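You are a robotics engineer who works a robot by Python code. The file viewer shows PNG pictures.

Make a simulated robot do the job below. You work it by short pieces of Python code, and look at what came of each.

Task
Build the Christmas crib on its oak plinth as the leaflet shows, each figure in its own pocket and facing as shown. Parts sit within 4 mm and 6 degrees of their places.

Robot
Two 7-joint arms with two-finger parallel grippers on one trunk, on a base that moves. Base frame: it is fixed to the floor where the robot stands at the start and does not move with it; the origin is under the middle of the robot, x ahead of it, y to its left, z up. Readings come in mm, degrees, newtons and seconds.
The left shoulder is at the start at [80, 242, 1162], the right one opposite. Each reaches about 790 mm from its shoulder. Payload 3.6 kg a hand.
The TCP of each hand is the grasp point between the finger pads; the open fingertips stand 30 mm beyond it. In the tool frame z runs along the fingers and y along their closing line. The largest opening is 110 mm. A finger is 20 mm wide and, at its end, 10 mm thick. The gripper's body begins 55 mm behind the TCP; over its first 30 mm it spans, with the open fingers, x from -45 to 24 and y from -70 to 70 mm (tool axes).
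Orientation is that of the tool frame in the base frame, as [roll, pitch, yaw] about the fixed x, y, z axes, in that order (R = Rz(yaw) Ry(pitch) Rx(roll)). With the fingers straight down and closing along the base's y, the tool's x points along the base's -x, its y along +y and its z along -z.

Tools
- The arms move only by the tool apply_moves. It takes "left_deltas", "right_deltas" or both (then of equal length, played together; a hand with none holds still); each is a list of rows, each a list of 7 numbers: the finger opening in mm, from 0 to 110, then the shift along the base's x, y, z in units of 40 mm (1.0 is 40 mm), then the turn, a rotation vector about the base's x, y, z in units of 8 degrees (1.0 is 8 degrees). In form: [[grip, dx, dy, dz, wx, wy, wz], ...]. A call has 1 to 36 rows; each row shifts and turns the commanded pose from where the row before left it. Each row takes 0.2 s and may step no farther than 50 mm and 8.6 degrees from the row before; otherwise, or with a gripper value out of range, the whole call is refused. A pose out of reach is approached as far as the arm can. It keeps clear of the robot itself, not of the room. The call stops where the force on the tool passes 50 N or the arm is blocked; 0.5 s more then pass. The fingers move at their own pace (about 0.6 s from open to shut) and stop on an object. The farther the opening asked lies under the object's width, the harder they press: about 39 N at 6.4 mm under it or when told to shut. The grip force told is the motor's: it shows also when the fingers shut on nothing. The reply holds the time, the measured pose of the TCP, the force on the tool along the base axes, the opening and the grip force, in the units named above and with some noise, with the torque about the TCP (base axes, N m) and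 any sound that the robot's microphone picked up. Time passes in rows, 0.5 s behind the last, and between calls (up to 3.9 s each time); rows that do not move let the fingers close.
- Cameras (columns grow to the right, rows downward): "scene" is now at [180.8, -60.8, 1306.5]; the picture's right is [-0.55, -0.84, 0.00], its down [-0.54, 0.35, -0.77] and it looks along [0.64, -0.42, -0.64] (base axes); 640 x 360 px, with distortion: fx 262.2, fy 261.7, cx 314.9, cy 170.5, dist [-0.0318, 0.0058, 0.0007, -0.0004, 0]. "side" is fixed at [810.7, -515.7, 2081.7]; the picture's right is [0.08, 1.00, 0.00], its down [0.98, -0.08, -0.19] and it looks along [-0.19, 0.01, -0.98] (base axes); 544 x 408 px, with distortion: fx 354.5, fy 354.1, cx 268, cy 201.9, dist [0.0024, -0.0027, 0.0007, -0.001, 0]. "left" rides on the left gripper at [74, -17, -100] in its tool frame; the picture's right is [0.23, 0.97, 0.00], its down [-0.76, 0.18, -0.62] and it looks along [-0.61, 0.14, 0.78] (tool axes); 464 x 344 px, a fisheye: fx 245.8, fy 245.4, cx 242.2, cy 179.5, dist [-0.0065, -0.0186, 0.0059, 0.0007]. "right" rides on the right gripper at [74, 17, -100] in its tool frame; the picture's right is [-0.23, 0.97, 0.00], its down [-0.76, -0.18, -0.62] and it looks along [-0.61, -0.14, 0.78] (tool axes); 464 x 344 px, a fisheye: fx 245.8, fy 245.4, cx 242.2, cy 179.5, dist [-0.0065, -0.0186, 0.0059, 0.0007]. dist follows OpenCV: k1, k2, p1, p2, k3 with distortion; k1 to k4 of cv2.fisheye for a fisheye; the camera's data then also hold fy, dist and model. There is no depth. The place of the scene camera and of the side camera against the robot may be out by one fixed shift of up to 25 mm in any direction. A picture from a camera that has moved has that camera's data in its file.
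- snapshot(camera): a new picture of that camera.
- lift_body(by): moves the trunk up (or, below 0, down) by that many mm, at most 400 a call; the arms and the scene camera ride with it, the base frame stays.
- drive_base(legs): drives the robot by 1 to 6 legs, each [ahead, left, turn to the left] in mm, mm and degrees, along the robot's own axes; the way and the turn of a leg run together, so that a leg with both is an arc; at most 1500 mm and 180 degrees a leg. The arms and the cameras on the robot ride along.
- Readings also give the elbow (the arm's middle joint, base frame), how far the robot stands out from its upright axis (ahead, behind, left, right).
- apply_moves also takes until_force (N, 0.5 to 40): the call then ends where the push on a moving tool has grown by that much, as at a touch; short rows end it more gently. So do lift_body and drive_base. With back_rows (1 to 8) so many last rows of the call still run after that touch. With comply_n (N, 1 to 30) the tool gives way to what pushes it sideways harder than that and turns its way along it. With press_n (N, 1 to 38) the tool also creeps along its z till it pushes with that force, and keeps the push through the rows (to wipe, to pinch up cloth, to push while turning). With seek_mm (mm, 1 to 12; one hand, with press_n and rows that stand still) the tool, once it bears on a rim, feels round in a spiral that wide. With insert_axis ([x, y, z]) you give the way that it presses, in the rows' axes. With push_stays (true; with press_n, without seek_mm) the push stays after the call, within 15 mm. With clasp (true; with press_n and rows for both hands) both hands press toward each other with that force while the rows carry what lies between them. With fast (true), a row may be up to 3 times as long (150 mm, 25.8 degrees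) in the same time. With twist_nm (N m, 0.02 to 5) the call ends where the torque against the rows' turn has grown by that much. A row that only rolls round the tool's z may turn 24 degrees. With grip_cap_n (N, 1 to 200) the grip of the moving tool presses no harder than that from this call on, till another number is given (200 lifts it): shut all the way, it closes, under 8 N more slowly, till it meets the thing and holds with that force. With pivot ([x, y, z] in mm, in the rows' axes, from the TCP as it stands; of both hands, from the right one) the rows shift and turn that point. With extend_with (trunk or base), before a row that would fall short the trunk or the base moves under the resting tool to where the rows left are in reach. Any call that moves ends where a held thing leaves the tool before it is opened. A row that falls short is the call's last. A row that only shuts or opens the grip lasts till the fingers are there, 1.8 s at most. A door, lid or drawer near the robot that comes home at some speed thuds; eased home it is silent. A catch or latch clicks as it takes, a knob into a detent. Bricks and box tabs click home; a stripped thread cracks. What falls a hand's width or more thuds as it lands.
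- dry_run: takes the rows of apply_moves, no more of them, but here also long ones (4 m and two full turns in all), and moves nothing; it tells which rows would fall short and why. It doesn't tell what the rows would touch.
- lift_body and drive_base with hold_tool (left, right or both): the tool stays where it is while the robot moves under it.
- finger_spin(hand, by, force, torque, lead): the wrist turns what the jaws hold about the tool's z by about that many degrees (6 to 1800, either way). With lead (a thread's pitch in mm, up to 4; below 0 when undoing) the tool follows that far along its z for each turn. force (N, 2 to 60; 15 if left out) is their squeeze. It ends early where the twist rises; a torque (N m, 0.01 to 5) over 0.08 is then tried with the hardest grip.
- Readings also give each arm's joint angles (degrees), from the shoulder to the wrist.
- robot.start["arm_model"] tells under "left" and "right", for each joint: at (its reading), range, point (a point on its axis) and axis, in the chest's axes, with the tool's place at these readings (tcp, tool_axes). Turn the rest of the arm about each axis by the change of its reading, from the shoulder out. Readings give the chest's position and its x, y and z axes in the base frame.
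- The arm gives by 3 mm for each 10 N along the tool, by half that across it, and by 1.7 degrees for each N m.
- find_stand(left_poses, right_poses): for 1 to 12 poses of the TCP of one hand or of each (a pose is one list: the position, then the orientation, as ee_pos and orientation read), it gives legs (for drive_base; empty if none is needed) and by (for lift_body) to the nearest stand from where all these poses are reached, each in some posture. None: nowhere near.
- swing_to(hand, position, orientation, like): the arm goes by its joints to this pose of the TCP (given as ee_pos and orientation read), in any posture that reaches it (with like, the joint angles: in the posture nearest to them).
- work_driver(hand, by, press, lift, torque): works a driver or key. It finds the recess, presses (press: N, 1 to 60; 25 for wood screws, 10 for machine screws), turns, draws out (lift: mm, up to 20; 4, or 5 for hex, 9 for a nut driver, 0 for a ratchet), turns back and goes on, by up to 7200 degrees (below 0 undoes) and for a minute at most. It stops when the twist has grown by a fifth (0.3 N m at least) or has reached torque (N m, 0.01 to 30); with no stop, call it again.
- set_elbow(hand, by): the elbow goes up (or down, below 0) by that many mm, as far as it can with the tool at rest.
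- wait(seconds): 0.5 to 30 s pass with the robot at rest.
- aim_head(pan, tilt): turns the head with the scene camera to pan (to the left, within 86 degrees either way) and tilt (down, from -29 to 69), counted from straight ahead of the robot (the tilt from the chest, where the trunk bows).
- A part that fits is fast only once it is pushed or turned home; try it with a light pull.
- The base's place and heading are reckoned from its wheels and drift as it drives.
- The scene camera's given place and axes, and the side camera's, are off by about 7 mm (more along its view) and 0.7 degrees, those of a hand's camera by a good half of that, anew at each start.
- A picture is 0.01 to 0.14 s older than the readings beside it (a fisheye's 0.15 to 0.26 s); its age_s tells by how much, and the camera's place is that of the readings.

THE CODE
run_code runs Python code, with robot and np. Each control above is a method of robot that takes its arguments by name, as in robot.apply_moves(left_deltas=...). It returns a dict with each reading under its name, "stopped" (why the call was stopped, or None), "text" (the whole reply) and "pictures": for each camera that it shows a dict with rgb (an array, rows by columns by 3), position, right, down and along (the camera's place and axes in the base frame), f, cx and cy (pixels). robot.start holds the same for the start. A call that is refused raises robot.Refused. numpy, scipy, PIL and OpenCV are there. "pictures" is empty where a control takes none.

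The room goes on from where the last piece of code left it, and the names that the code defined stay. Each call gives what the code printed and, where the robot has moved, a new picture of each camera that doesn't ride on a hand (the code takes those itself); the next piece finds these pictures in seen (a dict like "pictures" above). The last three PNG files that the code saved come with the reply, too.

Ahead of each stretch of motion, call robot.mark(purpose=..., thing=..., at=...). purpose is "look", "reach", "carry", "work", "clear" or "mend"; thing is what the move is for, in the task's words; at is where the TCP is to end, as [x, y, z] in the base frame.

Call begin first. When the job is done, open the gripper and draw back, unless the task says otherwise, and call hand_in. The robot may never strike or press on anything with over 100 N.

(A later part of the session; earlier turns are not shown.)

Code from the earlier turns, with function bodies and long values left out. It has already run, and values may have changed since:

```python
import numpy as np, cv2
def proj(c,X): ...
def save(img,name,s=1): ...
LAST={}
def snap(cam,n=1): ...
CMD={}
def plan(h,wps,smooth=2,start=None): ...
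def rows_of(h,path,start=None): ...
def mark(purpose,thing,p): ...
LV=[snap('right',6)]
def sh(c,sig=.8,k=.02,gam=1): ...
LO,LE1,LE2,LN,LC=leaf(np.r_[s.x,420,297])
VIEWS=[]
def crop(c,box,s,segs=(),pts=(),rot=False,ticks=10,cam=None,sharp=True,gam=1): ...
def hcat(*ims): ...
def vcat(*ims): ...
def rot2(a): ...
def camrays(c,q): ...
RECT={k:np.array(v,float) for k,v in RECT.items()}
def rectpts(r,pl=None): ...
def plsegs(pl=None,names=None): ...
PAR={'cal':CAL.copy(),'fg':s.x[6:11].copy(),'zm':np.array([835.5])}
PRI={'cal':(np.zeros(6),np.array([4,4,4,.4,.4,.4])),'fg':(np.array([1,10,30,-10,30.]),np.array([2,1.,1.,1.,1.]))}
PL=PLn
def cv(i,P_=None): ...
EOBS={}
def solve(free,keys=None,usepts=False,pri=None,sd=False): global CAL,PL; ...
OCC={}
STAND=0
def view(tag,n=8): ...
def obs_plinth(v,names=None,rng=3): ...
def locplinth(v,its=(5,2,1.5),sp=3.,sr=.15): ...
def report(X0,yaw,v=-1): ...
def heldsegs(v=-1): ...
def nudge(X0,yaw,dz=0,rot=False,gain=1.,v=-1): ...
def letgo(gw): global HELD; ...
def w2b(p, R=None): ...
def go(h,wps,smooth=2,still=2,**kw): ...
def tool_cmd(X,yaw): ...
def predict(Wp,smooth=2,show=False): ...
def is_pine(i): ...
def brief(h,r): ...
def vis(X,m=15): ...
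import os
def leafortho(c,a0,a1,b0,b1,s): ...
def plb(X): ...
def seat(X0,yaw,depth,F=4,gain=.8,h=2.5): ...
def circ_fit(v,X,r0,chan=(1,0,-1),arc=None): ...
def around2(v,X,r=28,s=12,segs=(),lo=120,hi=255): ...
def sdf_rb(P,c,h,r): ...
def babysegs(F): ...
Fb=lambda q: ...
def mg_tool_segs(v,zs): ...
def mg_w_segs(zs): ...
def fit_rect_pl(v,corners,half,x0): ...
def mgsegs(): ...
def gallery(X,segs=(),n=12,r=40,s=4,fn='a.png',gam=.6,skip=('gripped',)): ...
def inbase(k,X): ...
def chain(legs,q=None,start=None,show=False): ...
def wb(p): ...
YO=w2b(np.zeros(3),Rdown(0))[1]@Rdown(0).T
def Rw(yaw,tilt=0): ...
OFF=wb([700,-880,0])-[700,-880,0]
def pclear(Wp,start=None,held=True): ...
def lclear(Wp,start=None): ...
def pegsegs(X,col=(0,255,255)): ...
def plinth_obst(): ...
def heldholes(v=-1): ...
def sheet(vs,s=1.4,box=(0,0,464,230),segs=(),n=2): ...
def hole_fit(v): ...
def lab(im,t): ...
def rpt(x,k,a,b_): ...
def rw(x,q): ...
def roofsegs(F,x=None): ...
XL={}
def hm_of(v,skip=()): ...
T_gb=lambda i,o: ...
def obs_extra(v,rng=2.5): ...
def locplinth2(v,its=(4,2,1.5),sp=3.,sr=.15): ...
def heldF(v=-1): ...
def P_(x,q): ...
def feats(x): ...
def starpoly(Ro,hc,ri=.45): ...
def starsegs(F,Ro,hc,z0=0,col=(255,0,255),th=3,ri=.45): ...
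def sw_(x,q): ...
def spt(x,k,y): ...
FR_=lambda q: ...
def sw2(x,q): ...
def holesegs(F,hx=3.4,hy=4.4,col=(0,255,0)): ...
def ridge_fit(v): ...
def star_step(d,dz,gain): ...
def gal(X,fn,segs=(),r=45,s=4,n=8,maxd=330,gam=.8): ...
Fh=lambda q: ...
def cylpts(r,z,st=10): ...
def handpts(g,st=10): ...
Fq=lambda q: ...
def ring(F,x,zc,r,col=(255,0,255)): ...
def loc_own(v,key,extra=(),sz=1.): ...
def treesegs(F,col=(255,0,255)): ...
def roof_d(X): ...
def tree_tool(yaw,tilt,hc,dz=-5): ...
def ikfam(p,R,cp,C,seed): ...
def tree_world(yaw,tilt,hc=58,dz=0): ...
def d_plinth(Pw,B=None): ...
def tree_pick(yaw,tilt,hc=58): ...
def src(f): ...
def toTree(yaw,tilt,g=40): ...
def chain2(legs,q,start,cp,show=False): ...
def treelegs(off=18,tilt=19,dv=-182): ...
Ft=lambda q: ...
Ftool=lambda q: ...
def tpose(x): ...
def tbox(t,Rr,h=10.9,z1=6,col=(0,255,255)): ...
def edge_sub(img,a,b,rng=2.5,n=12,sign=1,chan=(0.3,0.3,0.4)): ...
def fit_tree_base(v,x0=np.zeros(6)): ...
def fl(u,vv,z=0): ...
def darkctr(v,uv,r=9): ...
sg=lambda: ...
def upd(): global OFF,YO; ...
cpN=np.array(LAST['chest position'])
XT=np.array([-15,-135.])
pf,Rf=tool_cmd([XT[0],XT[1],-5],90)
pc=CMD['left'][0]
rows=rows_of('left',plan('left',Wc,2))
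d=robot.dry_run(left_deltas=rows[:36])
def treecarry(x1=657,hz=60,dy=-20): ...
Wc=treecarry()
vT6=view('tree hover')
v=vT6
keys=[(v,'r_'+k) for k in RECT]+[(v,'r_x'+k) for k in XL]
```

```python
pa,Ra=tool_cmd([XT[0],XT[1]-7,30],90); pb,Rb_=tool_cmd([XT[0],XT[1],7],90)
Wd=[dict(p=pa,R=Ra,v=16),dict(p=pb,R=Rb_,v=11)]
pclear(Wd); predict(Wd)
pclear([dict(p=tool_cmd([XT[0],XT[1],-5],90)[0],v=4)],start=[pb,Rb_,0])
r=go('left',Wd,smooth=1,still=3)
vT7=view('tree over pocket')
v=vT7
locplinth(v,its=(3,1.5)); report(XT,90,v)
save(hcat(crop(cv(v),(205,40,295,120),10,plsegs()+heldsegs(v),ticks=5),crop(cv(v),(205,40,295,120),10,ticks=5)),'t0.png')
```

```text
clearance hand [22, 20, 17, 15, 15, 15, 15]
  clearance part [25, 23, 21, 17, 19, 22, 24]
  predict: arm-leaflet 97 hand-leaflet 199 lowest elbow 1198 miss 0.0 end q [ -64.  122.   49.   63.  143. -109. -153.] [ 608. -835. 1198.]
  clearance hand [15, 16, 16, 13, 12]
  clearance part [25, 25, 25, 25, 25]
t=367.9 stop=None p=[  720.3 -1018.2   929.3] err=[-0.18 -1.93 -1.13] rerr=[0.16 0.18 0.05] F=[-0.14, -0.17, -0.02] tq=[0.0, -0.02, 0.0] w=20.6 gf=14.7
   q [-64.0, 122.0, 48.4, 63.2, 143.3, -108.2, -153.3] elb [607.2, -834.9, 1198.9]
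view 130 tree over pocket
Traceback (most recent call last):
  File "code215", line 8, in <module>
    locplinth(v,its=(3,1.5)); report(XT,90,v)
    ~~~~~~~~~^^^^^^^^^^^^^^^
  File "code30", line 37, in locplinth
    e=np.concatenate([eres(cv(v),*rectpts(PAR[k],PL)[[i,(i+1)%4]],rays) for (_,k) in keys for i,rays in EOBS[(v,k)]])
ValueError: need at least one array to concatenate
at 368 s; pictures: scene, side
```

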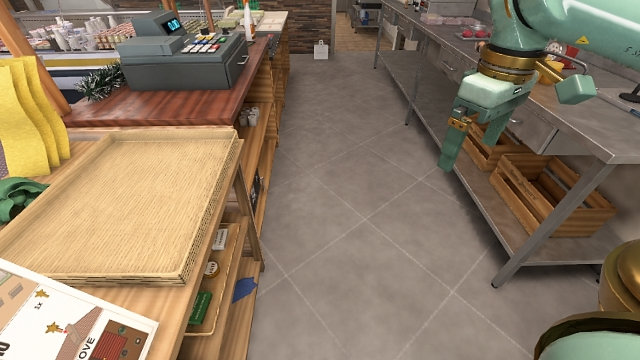

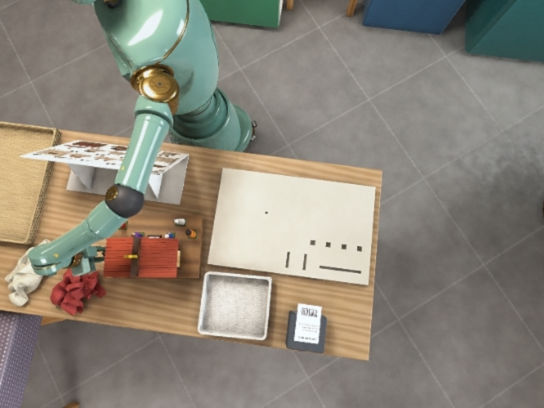

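```python
v=vT7
report(XT,90,v)
save(hcat(crop(cv(v),(215,45,285,110),12,plsegs()+heldsegs(v),ticks=5),crop(cv(v),(215,45,285,110),12,ticks=5,gam=.7)),'t0.png')
save(crop(cv(v),(0,0,464,260),3,plsegs()+heldsegs(v),ticks=0),'t1.png')
```

```text
part off by [ 0.51 -2.27  6.09] rot [0.16 0.13 0.1 ]
at 368 s; pictures: t0.png, t1.png
```

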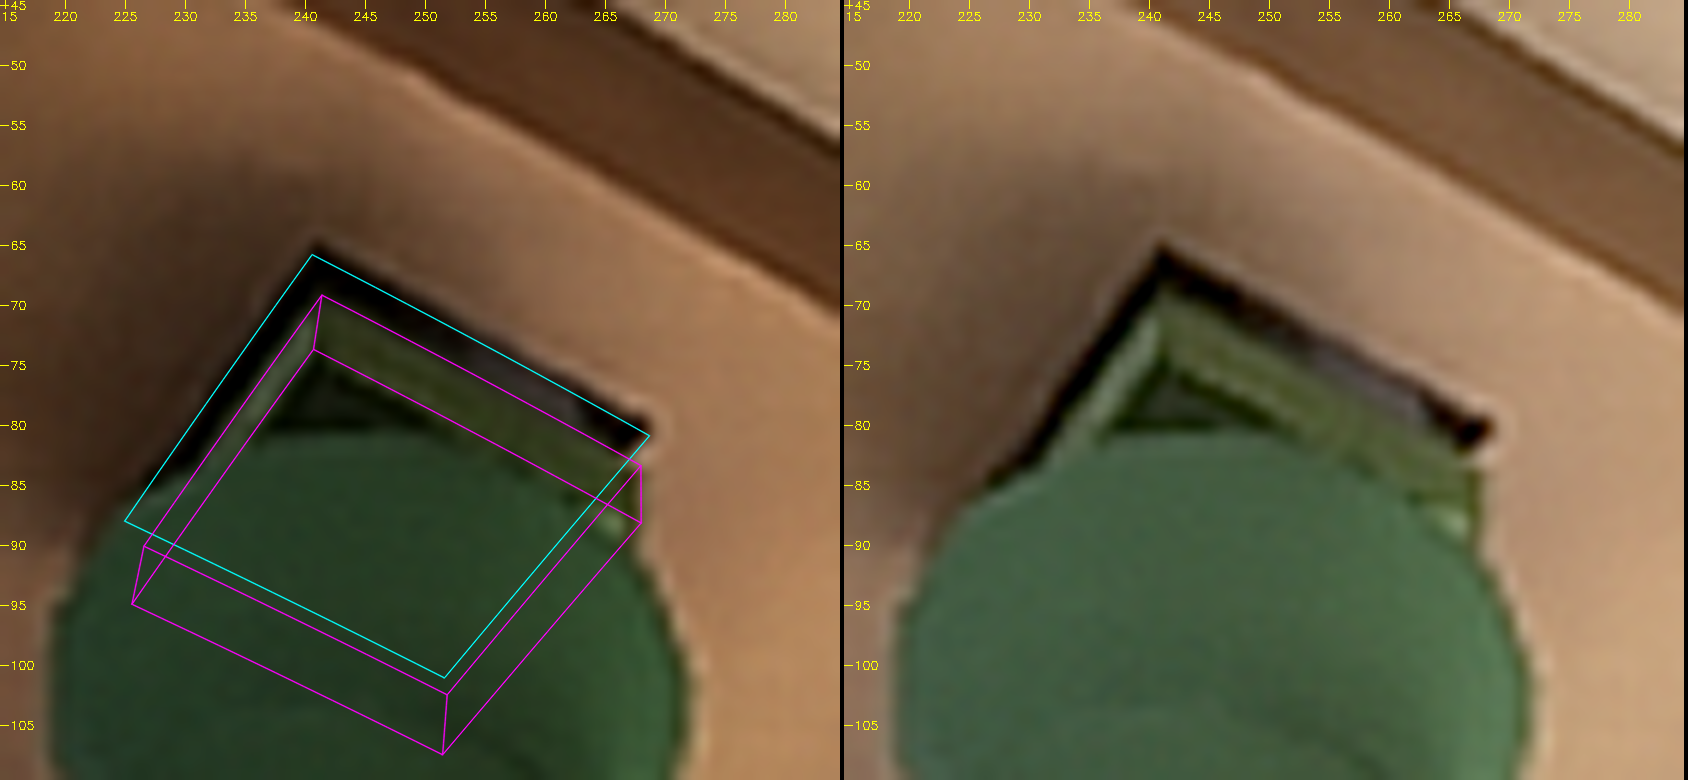

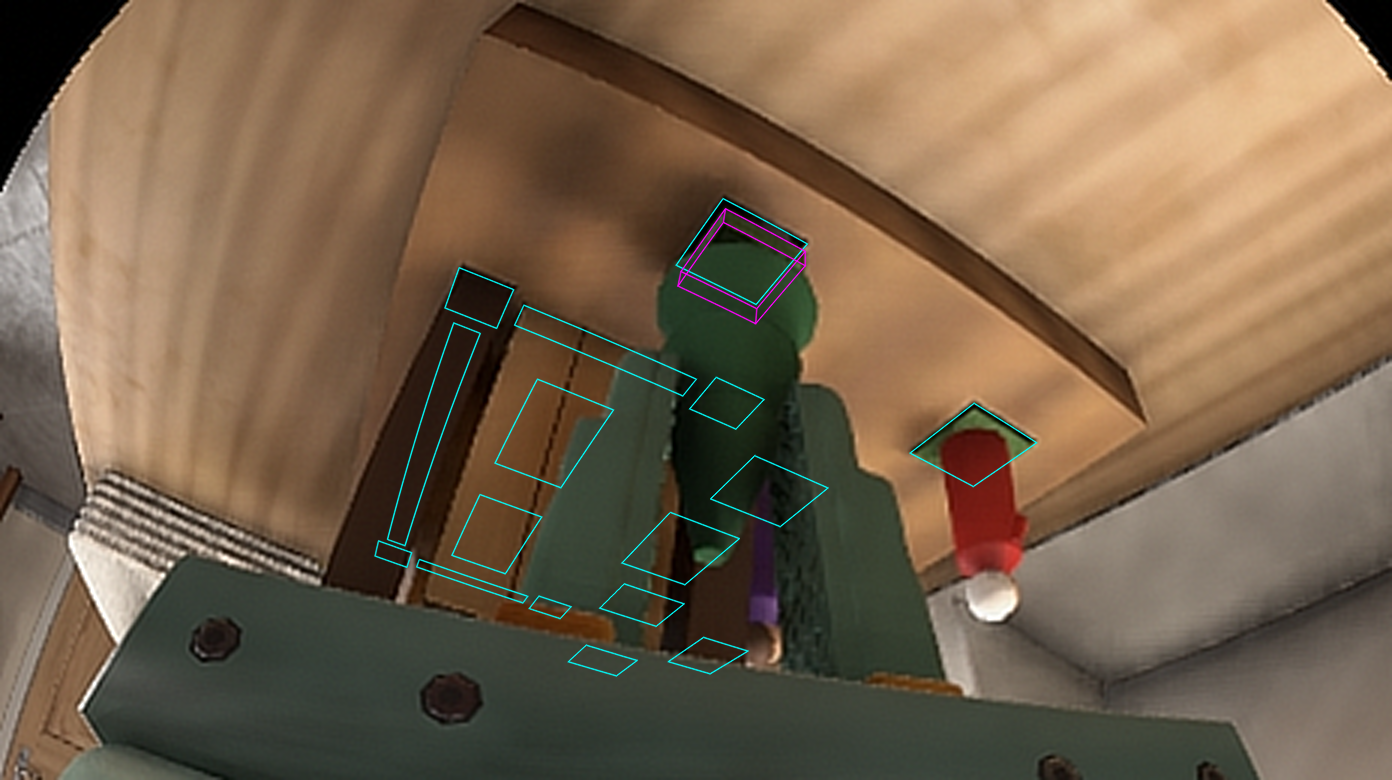

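```python
def loc_edges(v,spec,sz=1.,rngs=(2,1.2)):
    m=PRI[f'dp{v}'][0]; pts_=[]
    for rg in rngs:
        c=cv(v); pts_=[]; keys=[]
        for key,L_ in spec.items():
            Q=rectpts(RECT[key]); ctr=proj(c,Q.mean(0))[0]; E=[]
            for i,f0,f1 in L_:
                A_,B_=Q[i],Q[(i+1)%4]; a=proj(c,A_+(B_-A_)*f0)[0]; b=proj(c,A_+(B_-A_)*f1)[0]; d=(b-a)/np.linalg.norm(b-a); nn=np.array([-d[1],d[0]]); sg=1 if nn@((a+b)/2-ctr)>0 else -1
                q=edge_sub(VIEWS[v]['rgb'],a,b,rng=rg,n=max(3,int(np.linalg.norm(b-a)/1.3)),sign=sg,chan=(.6,.3,.1)); E.append((i,camrays(c,q))); pts_+=list(q)
            EOBS[(v,'r_'+key)]=E; keys.append((v,'r_'+key))
        S=solve([f'dp{v}'],keys,pri={f'dp{v}':(m,np.array([2,2,sz,.12,.12,.3]))},sd=True)
    print('dp-prior',PAR[f'dp{v}']-m,'sd',S[f'dp{v}'][:3]); return pts_
for k in('tree','king'): print(k,[np.round(proj(cv(v),q)[0],1).tolist() for q in rectpts(RECT[k])])
```

```text
tree [[268.6, 80.8], [240.5, 65.7], [224.9, 87.9], [251.5, 101.0]]
king [[345.1, 147.1], [324.2, 133.9], [302.8, 150.5], [323.9, 161.7]]
at 368 s; pictures: none, as the robot has not moved
```

```python
pts_=loc_edges(v,{'tree':[(0,.1,.9),(1,.1,.65),(3,.9,.96)],'king':[(0,.15,.85),(1,.15,.85)]},sz=1.5)
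report(XT,90,v)
save(hcat(crop(cv(v),(215,50,285,110),12,plsegs()+heldsegs(v),pts_,ticks=5),crop(cv(v),(295,120,355,180),12,plsegs(),pts_,ticks=5)),'t0.png')
```

```text
dp-prior [0.13 0.27 0.88 0.02 0.03 0.15] sd [0.17 0.29 0.42]
  part off by [ 0.56 -1.97  6.97] rot [0.18 0.16 0.25]
at 368 s; pictures: t0.png
```

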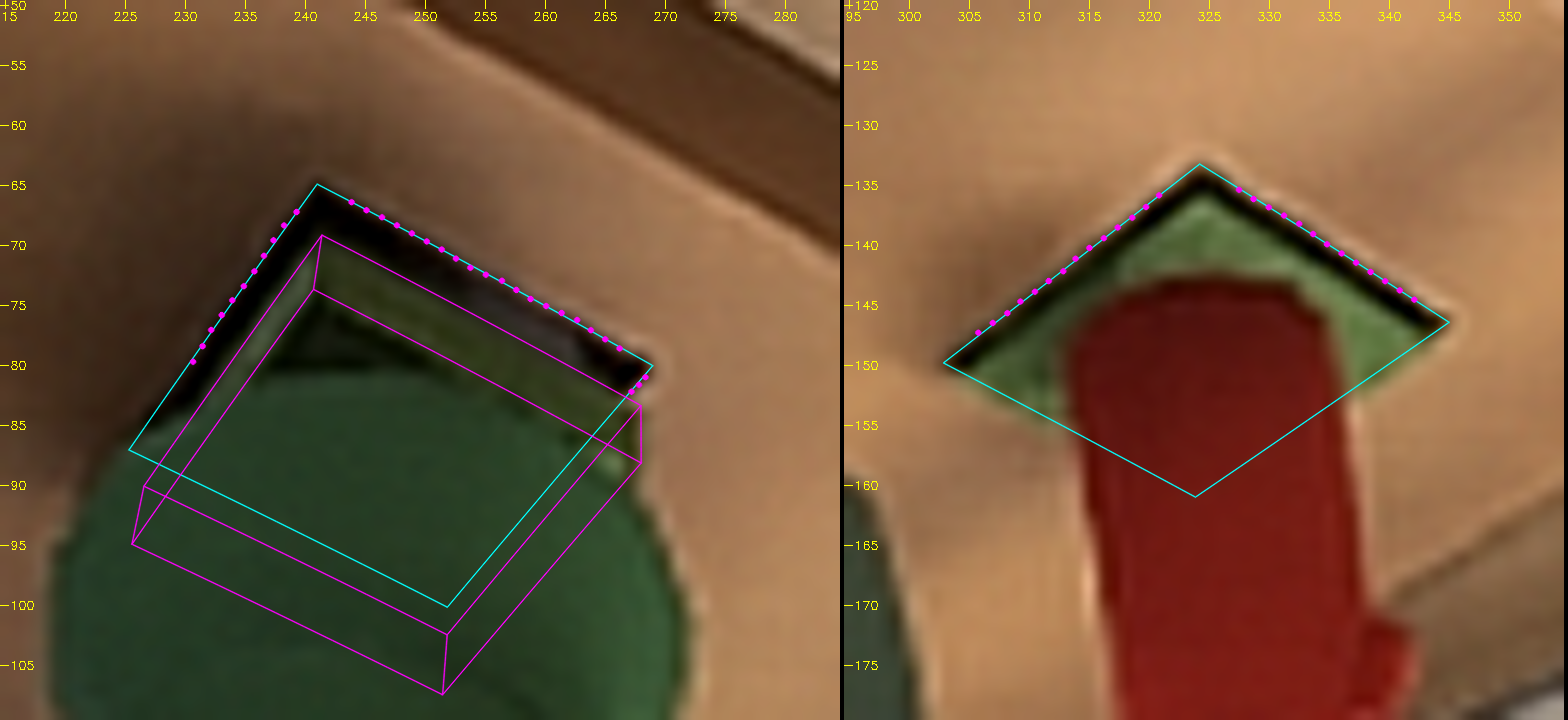

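```python
w=nudge(XT,90,dz=-5.2,gain=.6,v=v); w['v']=3
r=go('left',[w],smooth=0,still=2)
v=vT8=view('tree at rim')
pts_=loc_edges(v,{'tree':[(0,.1,.9),(1,.1,.6)],'king':[(0,.15,.85),(1,.15,.85)]},sz=1.5,rngs=(1.2,1.))
report(XT,90,v)
save(hcat(crop(cv(v),(215,50,285,110),12,plsegs()+heldsegs(v),pts_,ticks=5),crop(cv(v),(215,50,285,110),12,ticks=5,gam=.7)),'t0.png')
```

```text
t=368.7 stop=None p=[  721.3 -1018.2   925.9] err=[ 1.06 -3.13  0.67] rerr=[0.18 0.09 0.12] F=[-0.44, -0.71, 0.21] tq=[-0.01, 0.04, 0.01] w=20.6 gf=15.3
   q [-64.6, 121.9, 48.4, 63.2, 142.8, -107.4, -153.7] elb [609.9, -835.7, 1198.0]
view 131 tree at rim
dp-prior [-1.11  0.6  -1.39  0.   -0.01  0.04] sd [0.17 0.28 0.4 ]
  part off by [ 0.02 -0.72  1.37] rot [0.19 0.03 0.18]
at 369 s; pictures: scene, side, t0.png
```

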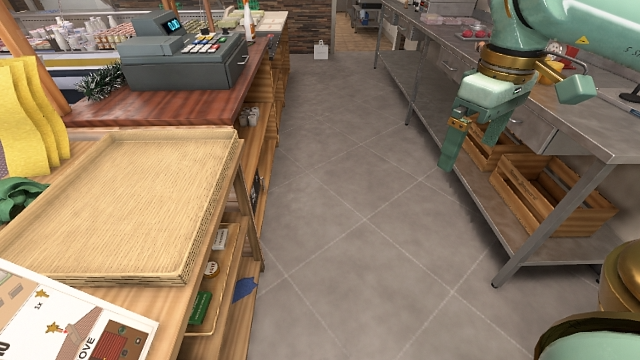

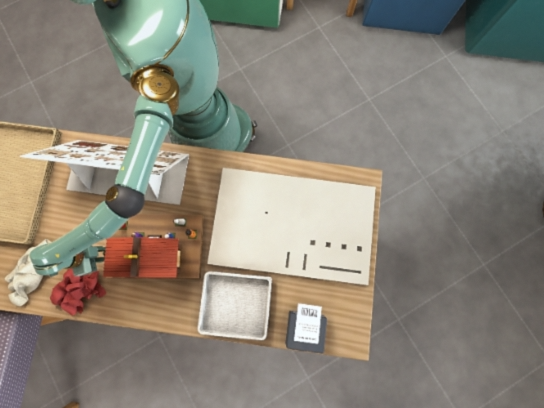

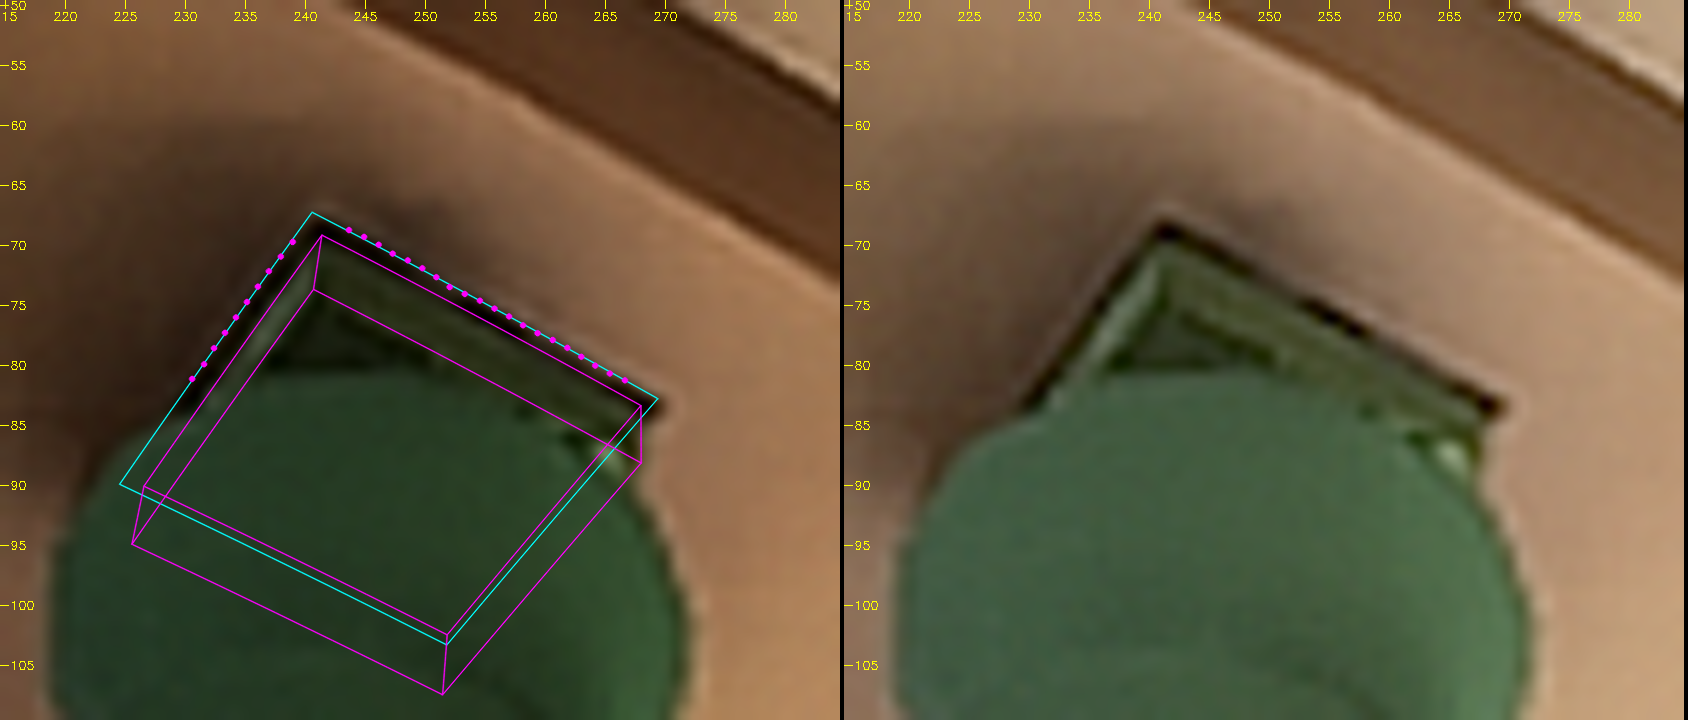

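```python
w=nudge(XT,90,dz=-0.8,gain=.8,v=v); p1=w['p']
r=go('left',[dict(p=p1,v=1.0),dict(p=p1+[0,0,-3],v=1.5),dict(p=p1+[0,0,-8.5],v=2)],smooth=0,until_force=3)
v=vT9=view('tree down')
pts_=loc_edges(v,{'king':[(0,.15,.85),(1,.15,.85)]},sz=1.5,rngs=(1.5,1.))
report(XT,90,v)
save(hcat(crop(cv(v),(215,50,285,110),12,plsegs()+heldsegs(v),ticks=5),crop(cv(v),(215,50,285,110),12,ticks=5,gam=.7)),'t0.png')
save(crop(cv(v),(0,0,464,260),3,plsegs()+heldsegs(v),ticks=0),'t1.png')
```

```text
t=370.7 stop=stopped in row 6 (left hand): the force on the tool changed by as much as was asked; the commanded pose now lies on the row's line, as far along as th p=[  720.2 -1017.    918.2] err=[-0.07 -2.51  2.27] rerr=[0.18 0.09 0.22] F=[-0.2, -0.1, -0.6] tq=[0.03, 0.0, 0.0] w=20.6 gf=15.4
   q [-65.5, 122.0, 48.4, 63.2, 142.3, -106.2, -154.2] elb [608.4, -838.6, 1191.3]
view 132 tree down
dp-prior [-0.05 -0.03  0.01  0.    0.   -0.  ] sd [1.05 0.99 1.14]
  part off by [-0.06 -0.47 -5.39] rot [0.18 0.04 0.18]
at 371 s; pictures: scene, side, t0.png, t1.png
```

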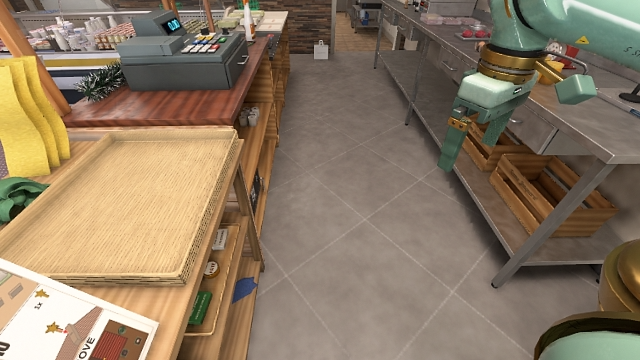

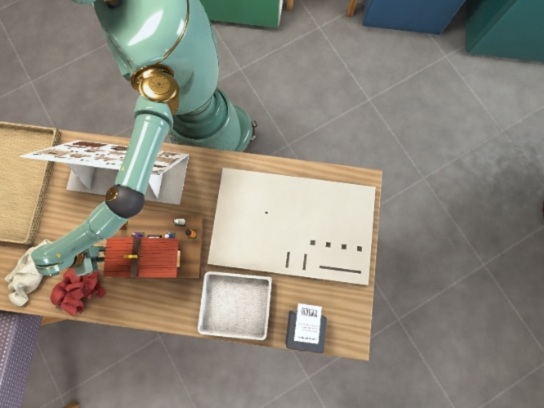

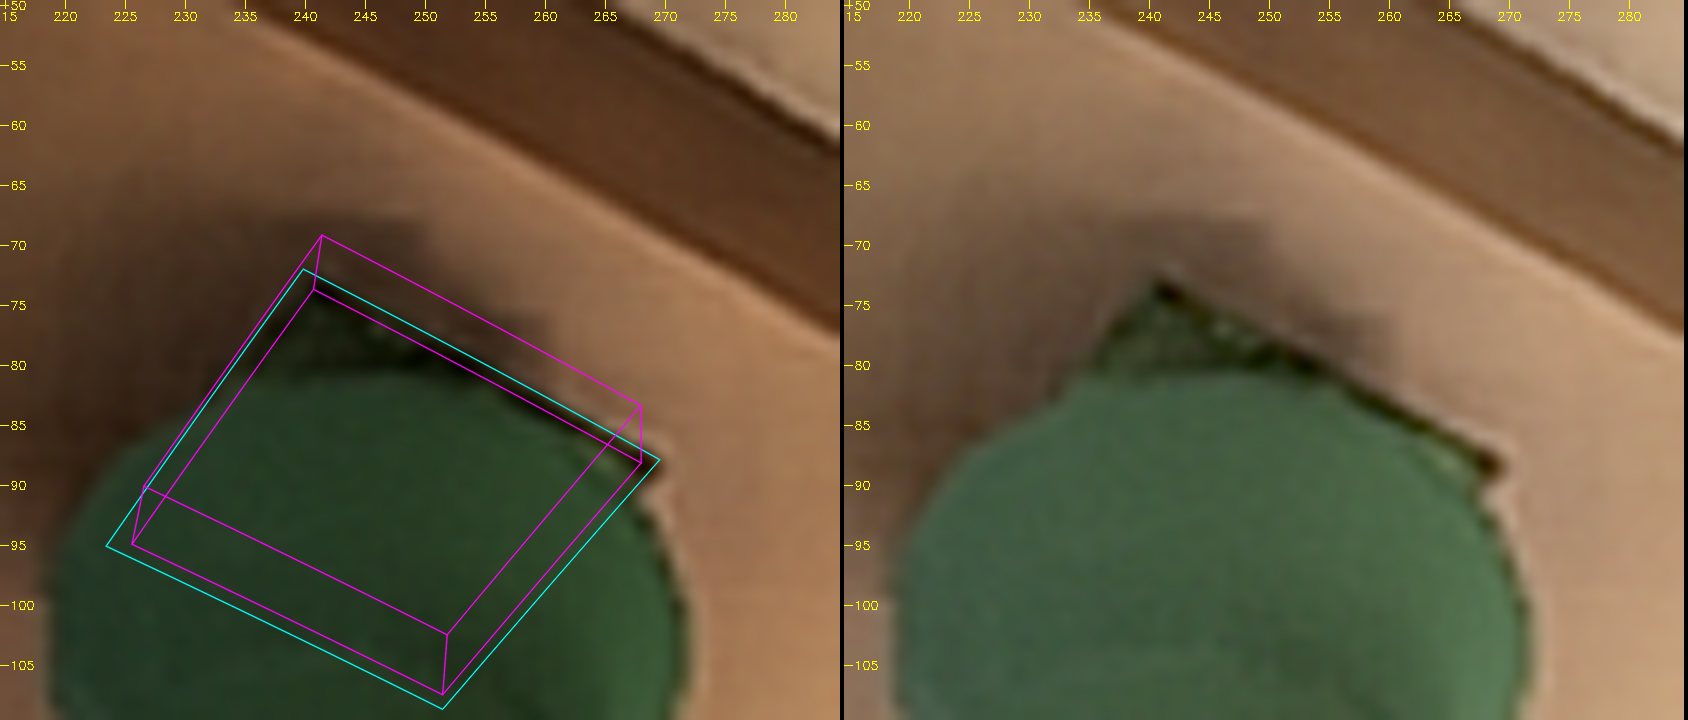

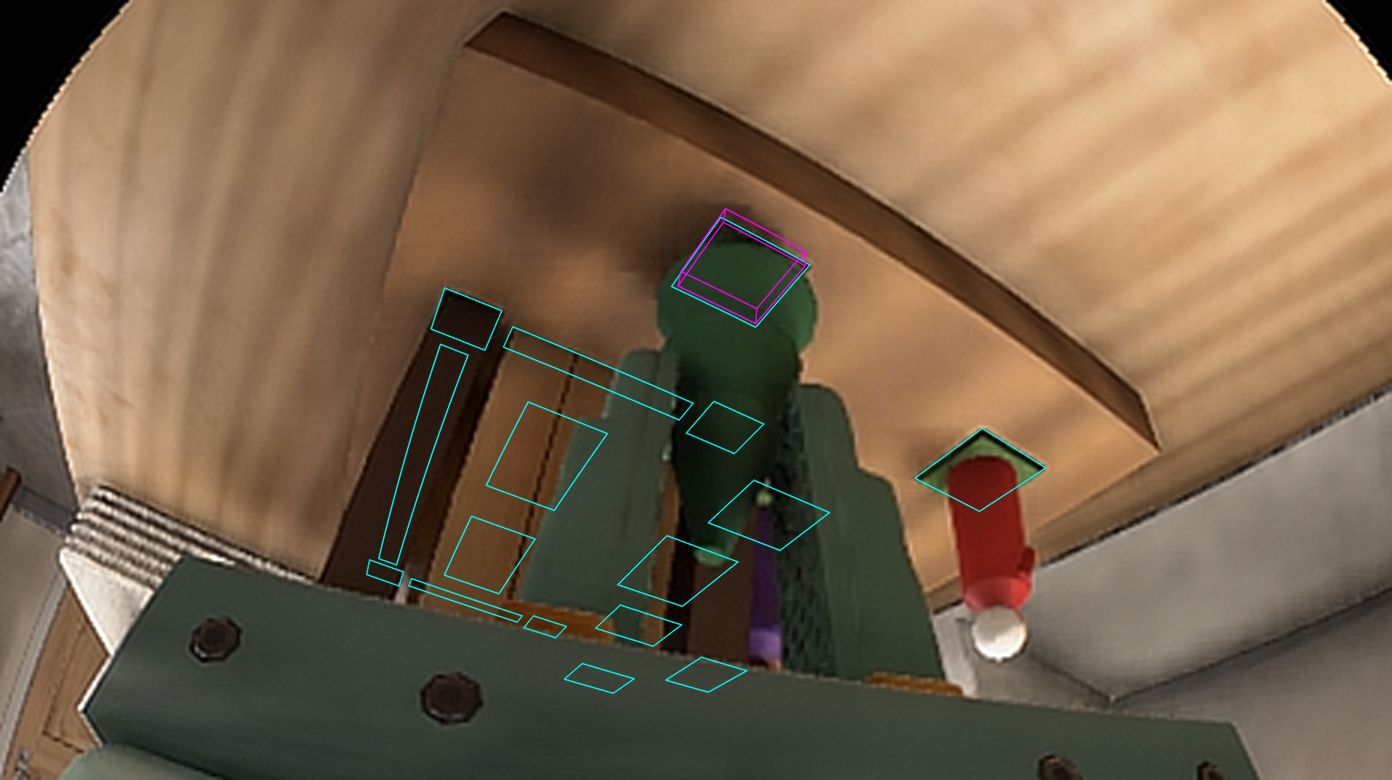

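```python
p0,R0_,_=CMD['left']; print(p0, LAST['left_ee_pos'])
zt_=R0_[:,2]
def retreat(g=32):
    return [dict(p=p0-zt_*30+rot2(PL[3])@[0,-2,0],v=14,g=g),dict(p=p0-zt_*70+rot2(PL[3])@[0,-14,0],v=26),
            dict(p=plb((-45,-235,235)),R=Rw(-252,8),v=36,g=60)]
Wr_=retreat()
pclear(Wr_,start=[p0,R0_,32],held=False)
_=chain2([('ret',Wr_)],LAST['left_joint angles'],[p0,R0_,32],np.array(LAST['chest position']),show=True)
d=robot.dry_run(left_deltas=rows_of('left',plan('left',Wr_,2,start=[p0,R0_,32]))); print(d['text'][:300])
```

```text
[  720.27 -1014.49   918.2 ] [720.2, -1017.0, 918.2]
  clearance hand [14, 16, 17, 22, 31, 51, 80, 111, 134, 143]
     [ -65.  122.   48.   63.  143. -107. -154.] [ 607. -837. 1195.] 0.0 95 [  721. -1016.   921.]
     [ -64.  123.   48.   62.  144. -108. -154.] [ 606. -840. 1198.] 0.0 97 [  721. -1019.   930.]
     [ -63.  124.   48.   61.  145. -110. -153.] [ 604. -844. 1203.] 0.0 100 [  722. -1025.   942.]
     [ -62.  126.   48.   58.  148. -113. -152.] [ 601. -852. 1208.] 0.0 103 [  723. -1034.   958.]
     [ -61.  128.   49.   55.  151. -116. -152.] [ 596. -863. 1216.] 0.0 108 [  723. -1046.   978.]
     [ -59.  129.   49.   55.  153. -118. -149.] [ 592. -867. 1227.] 0.0 114 [  717. -1060.  1002.]
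     [ -55.  130.   49.   57.  154. -118. -145.] [ 590. -865. 1241.] 0.0 123 [  705. -1075.  1028.]
     [ -52.  131.   49.   59.  155. -119. -142.] [ 586. -865. 1254.] 0.0 131 [  693. -1091.  1054.]
     [ -49.  132.   50.   59.  155. -118. -139.] [ 582. -866. 1264.] 0.0 136 [  685. -1102.  1073.]
     [ -49.  132.   50.   59.  156. -118. -139.] [ 581. -867. 1267.] 0.0 138 [  682. -1106.  1080.]
ret: rows 10 arm-leaf 95 hand-leaf 179 low elbow [ 607. -837. 1195.] miss 0.0 J7 -154..-139 end [ -49.  132.   50.   59.  156. -118. -139.] [ 581. -867. 1267.]
every row is in reach
at 371 s; pictures: scene, side
```

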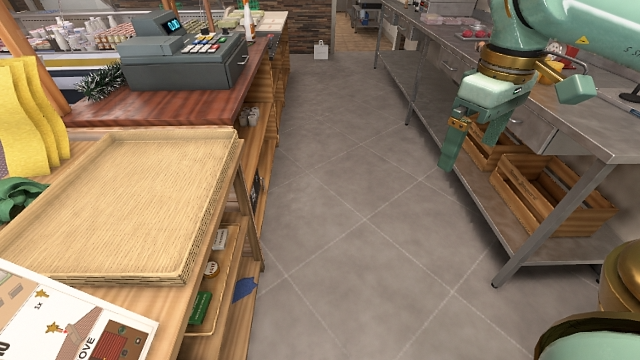

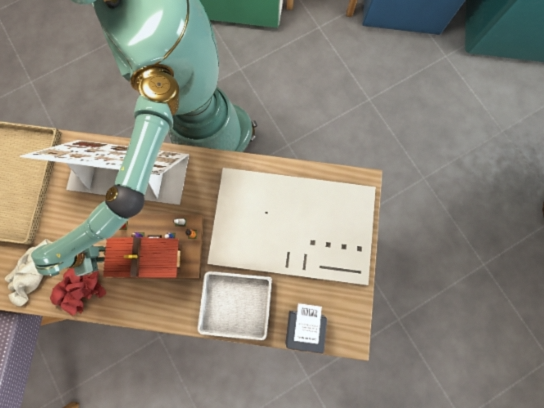

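```python
pe=plb((-95,-230,230))
Wr_=retreat(); Wr_[-1]=dict(p=pe,R=Rw(-256,8),v=36,g=85)
pclear(Wr_,start=[p0,R0_,32],held=False)
_=chain2([('ret',Wr_)],LAST['left_joint angles'],[p0,R0_,32],np.array(LAST['chest position']))
mark('clear','tree',pe)
r=letgo(32)
vR1=view('tree released')
OCC['tree']=[(np.array([-15.,-135,38]),np.eye(3),np.array([18.,18,42]))]
save(hcat(crop(cv(vT9),(180,50,310,210),5),crop(cv(vR1),(180,50,310,210),5)),'t0.png')
```

```text
clearance hand [15, 16, 18, 25, 34, 54, 79, 106, 126, 133]
ret: rows 10 arm-leaf 95 hand-leaf 130 low elbow [ 607. -837. 1195.] miss 0.0 J7 -154..-133 end [ -44.  128.   49.   76.  153. -115. -133.] [ 587. -842. 1274.]
t=371.3 stop=None p=[  720.3 -1017.5   917.7] err=[ 0.03 -3.01 -0.5 ] rerr=[0.28 0.11 0.22] F=[0.14, 0.36, -0.01] tq=[0.01, -0.01, -0.03] w=31.6 gf=0.0
   q [-65.6, 122.2, 48.5, 62.9, 142.4, -106.2, -154.3] elb [608.4, -838.6, 1191.3]
view 133 tree released
at 371 s; pictures: scene, side, t0.png
```

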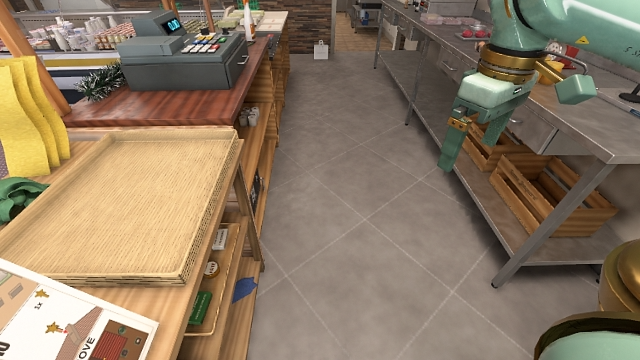

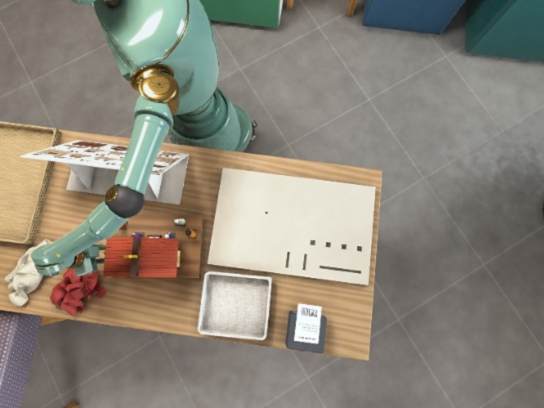

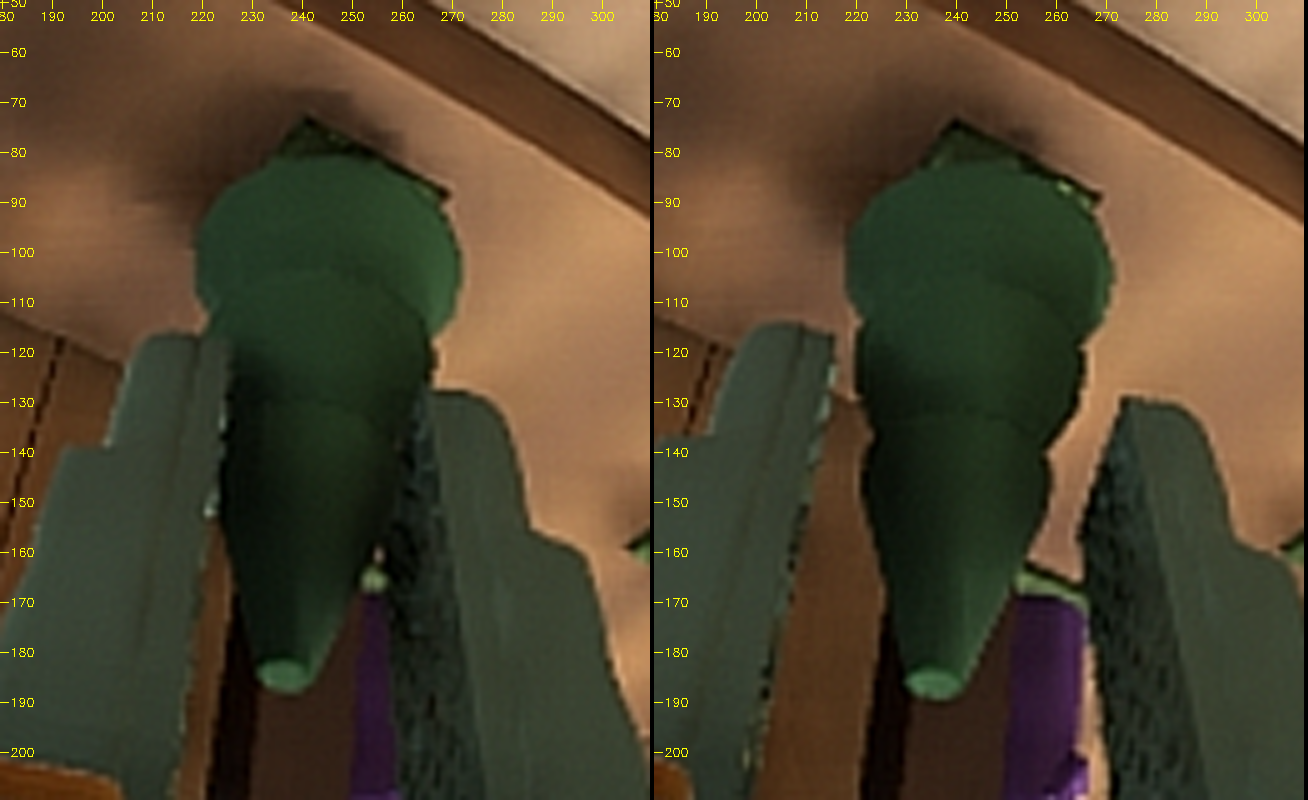

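```python
r=go('left',Wr_,still=2)
vF=view('final',10)
print(LAST['left_joint angles'])
save(crop(cv(vF),(0,0,464,260),3,ticks=0,gam=.8),'f0.png')
sdF=snap('side',10)
save(crop(sdF,(85,200,215,295),10,ticks=0),'f1.png')
```

```text
t=373.8 stop=None p=[  633.1 -1102.   1074.4] err=[ 0.98 -4.63 -0.92] rerr=[-0.07 -0.12  0.19] F=[0.63, -0.27, 0.35] tq=[-0.03, -0.04, -0.01] w=85.5 gf=0.1
   q [-43.4, 128.4, 48.3, 76.2, 152.7, -113.9, -133.5] elb [585.1, -842.2, 1275.1]
view 134 final
[-43.4, 128.4, 48.3, 76.2, 152.7, -113.9, -133.5]
at 374 s; pictures: scene, side, f0.png, f1.png
```

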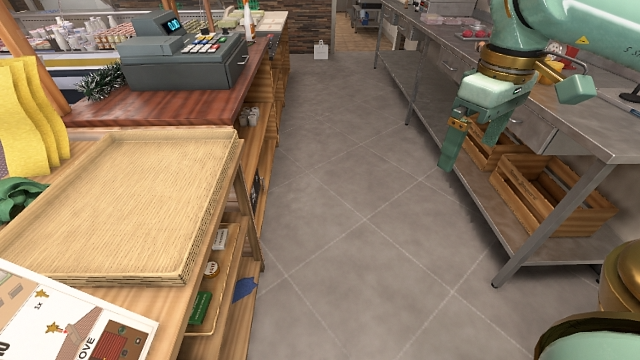

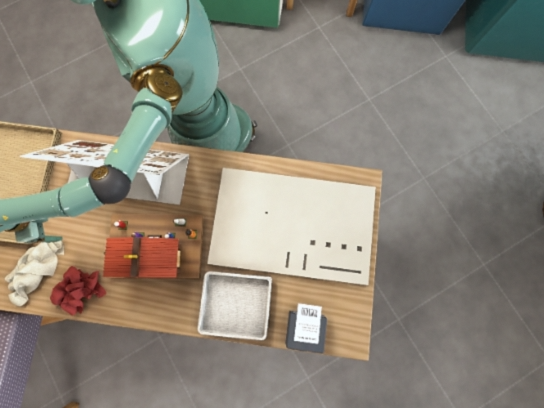

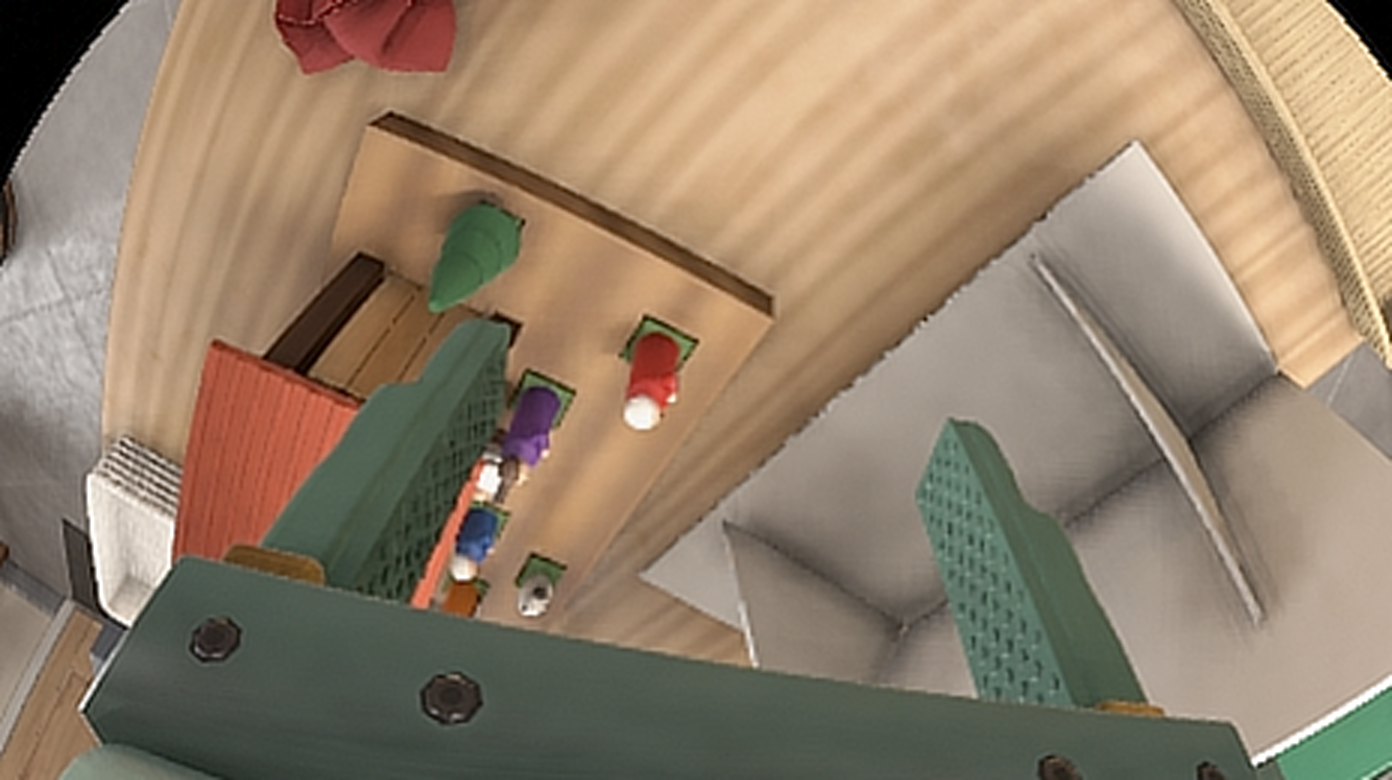

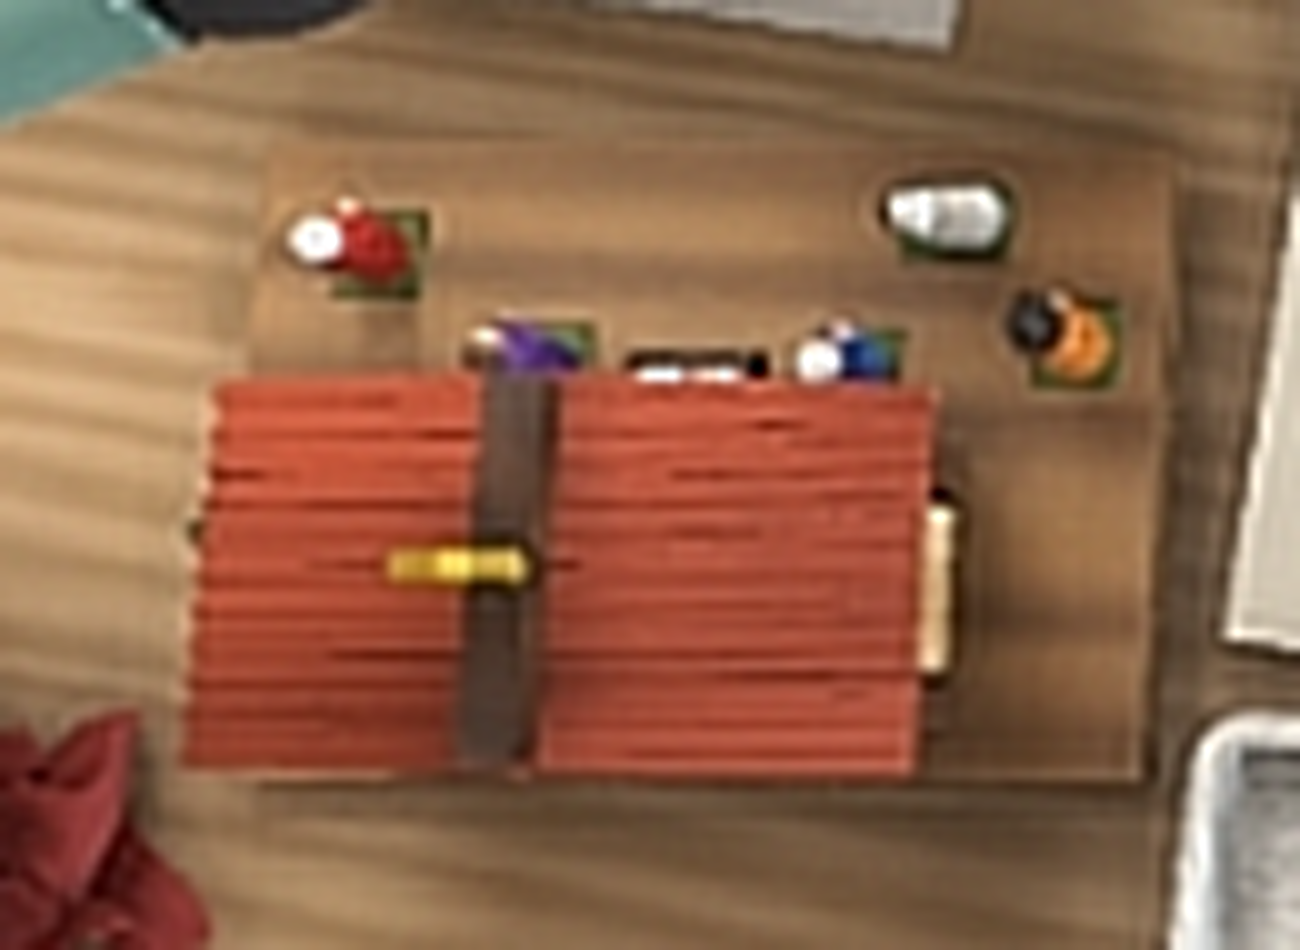

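```python
s0=robot.start['pictures']['side']
a=cv2.resize(np.asarray(s0['rgb']).astype(np.uint8)[110:370,0:400],None,fx=2,fy=2,interpolation=cv2.INTER_CUBIC)
b=cv2.resize(np.asarray(sdF['rgb']).clip(0,255).astype(np.uint8)[110:370,0:400],None,fx=2,fy=2,interpolation=cv2.INTER_CUBIC)
save(hcat(a,b),'f0.png')
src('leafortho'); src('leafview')
print([f for f in os.listdir('.') if f.endswith('.png')])
print([(i,V['tag']) for i,V in enumerate(VIEWS[:6])], type(LV))
```

```text
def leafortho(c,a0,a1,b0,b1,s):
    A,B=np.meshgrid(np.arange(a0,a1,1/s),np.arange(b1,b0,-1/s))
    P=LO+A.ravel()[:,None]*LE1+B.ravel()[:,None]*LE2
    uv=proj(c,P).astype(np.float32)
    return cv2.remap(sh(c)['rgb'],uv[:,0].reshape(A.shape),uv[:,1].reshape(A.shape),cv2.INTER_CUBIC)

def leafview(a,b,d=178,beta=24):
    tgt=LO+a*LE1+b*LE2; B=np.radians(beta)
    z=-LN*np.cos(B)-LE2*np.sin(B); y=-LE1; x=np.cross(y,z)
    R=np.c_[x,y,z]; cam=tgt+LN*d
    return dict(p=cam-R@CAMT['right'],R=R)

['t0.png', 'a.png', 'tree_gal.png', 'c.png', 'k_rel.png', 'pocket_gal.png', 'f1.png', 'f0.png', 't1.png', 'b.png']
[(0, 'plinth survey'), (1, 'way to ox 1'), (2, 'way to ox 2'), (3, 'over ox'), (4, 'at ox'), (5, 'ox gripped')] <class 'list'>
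at 374 s; pictures: f0.png
```

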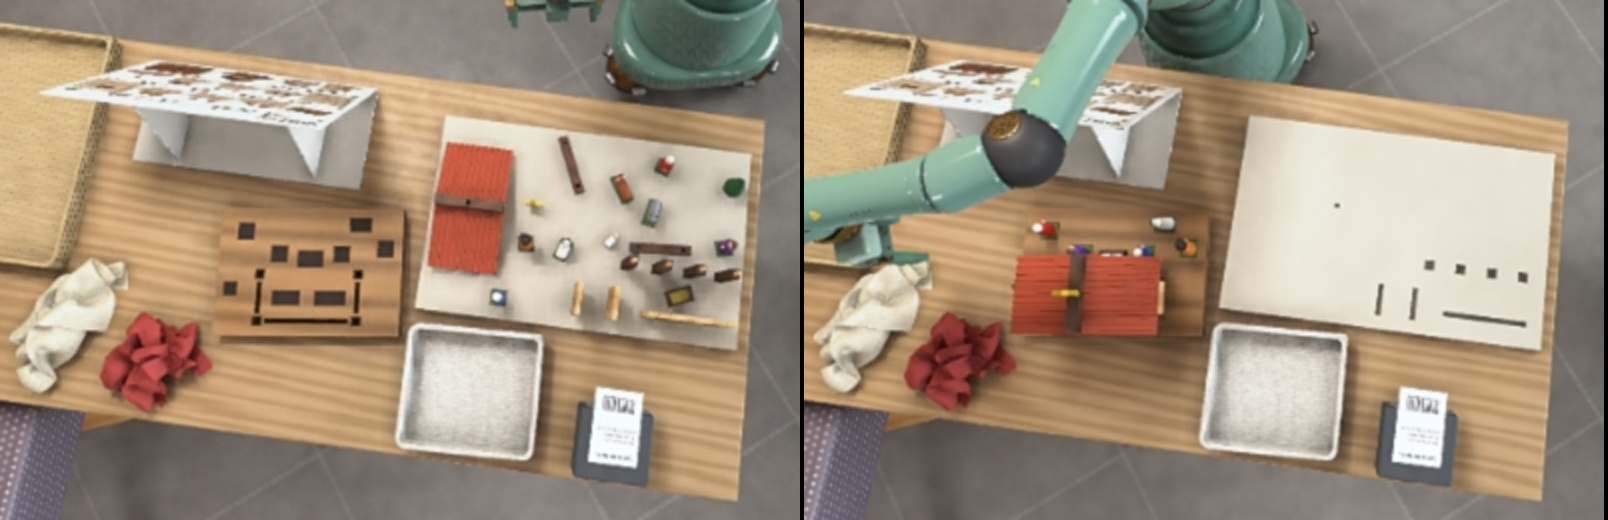

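```python
print(len(LV),[np.round(c['position']) for c in LV])
best=[]
for c in LV:
    d=c['position']-LO; print(round(d@LE1),round(d@LE2),round(d@LN))
ims=[cv2.resize(np.asarray(sh(c)['rgb']).astype(np.uint8)[0:250],None,fx=1.7,fy=1.7,interpolation=cv2.INTER_CUBIC) for c in LV]
while len(ims)%2: ims.append(np.zeros_like(ims[0]))
save(vcat(*[hcat(*ims[i:i+2]) for i in range(0,len(ims),2)]),'f0.png')
```

```text
4 [array([  161., -1064.,   974.]), array([ 190., -954.,  971.]), array([ 233., -813.,  990.]), array([ 256., -962., 1088.])]
347 57 185
233 58 178
86 81 176
228 192 179
at 374 s; pictures: f0.png
```

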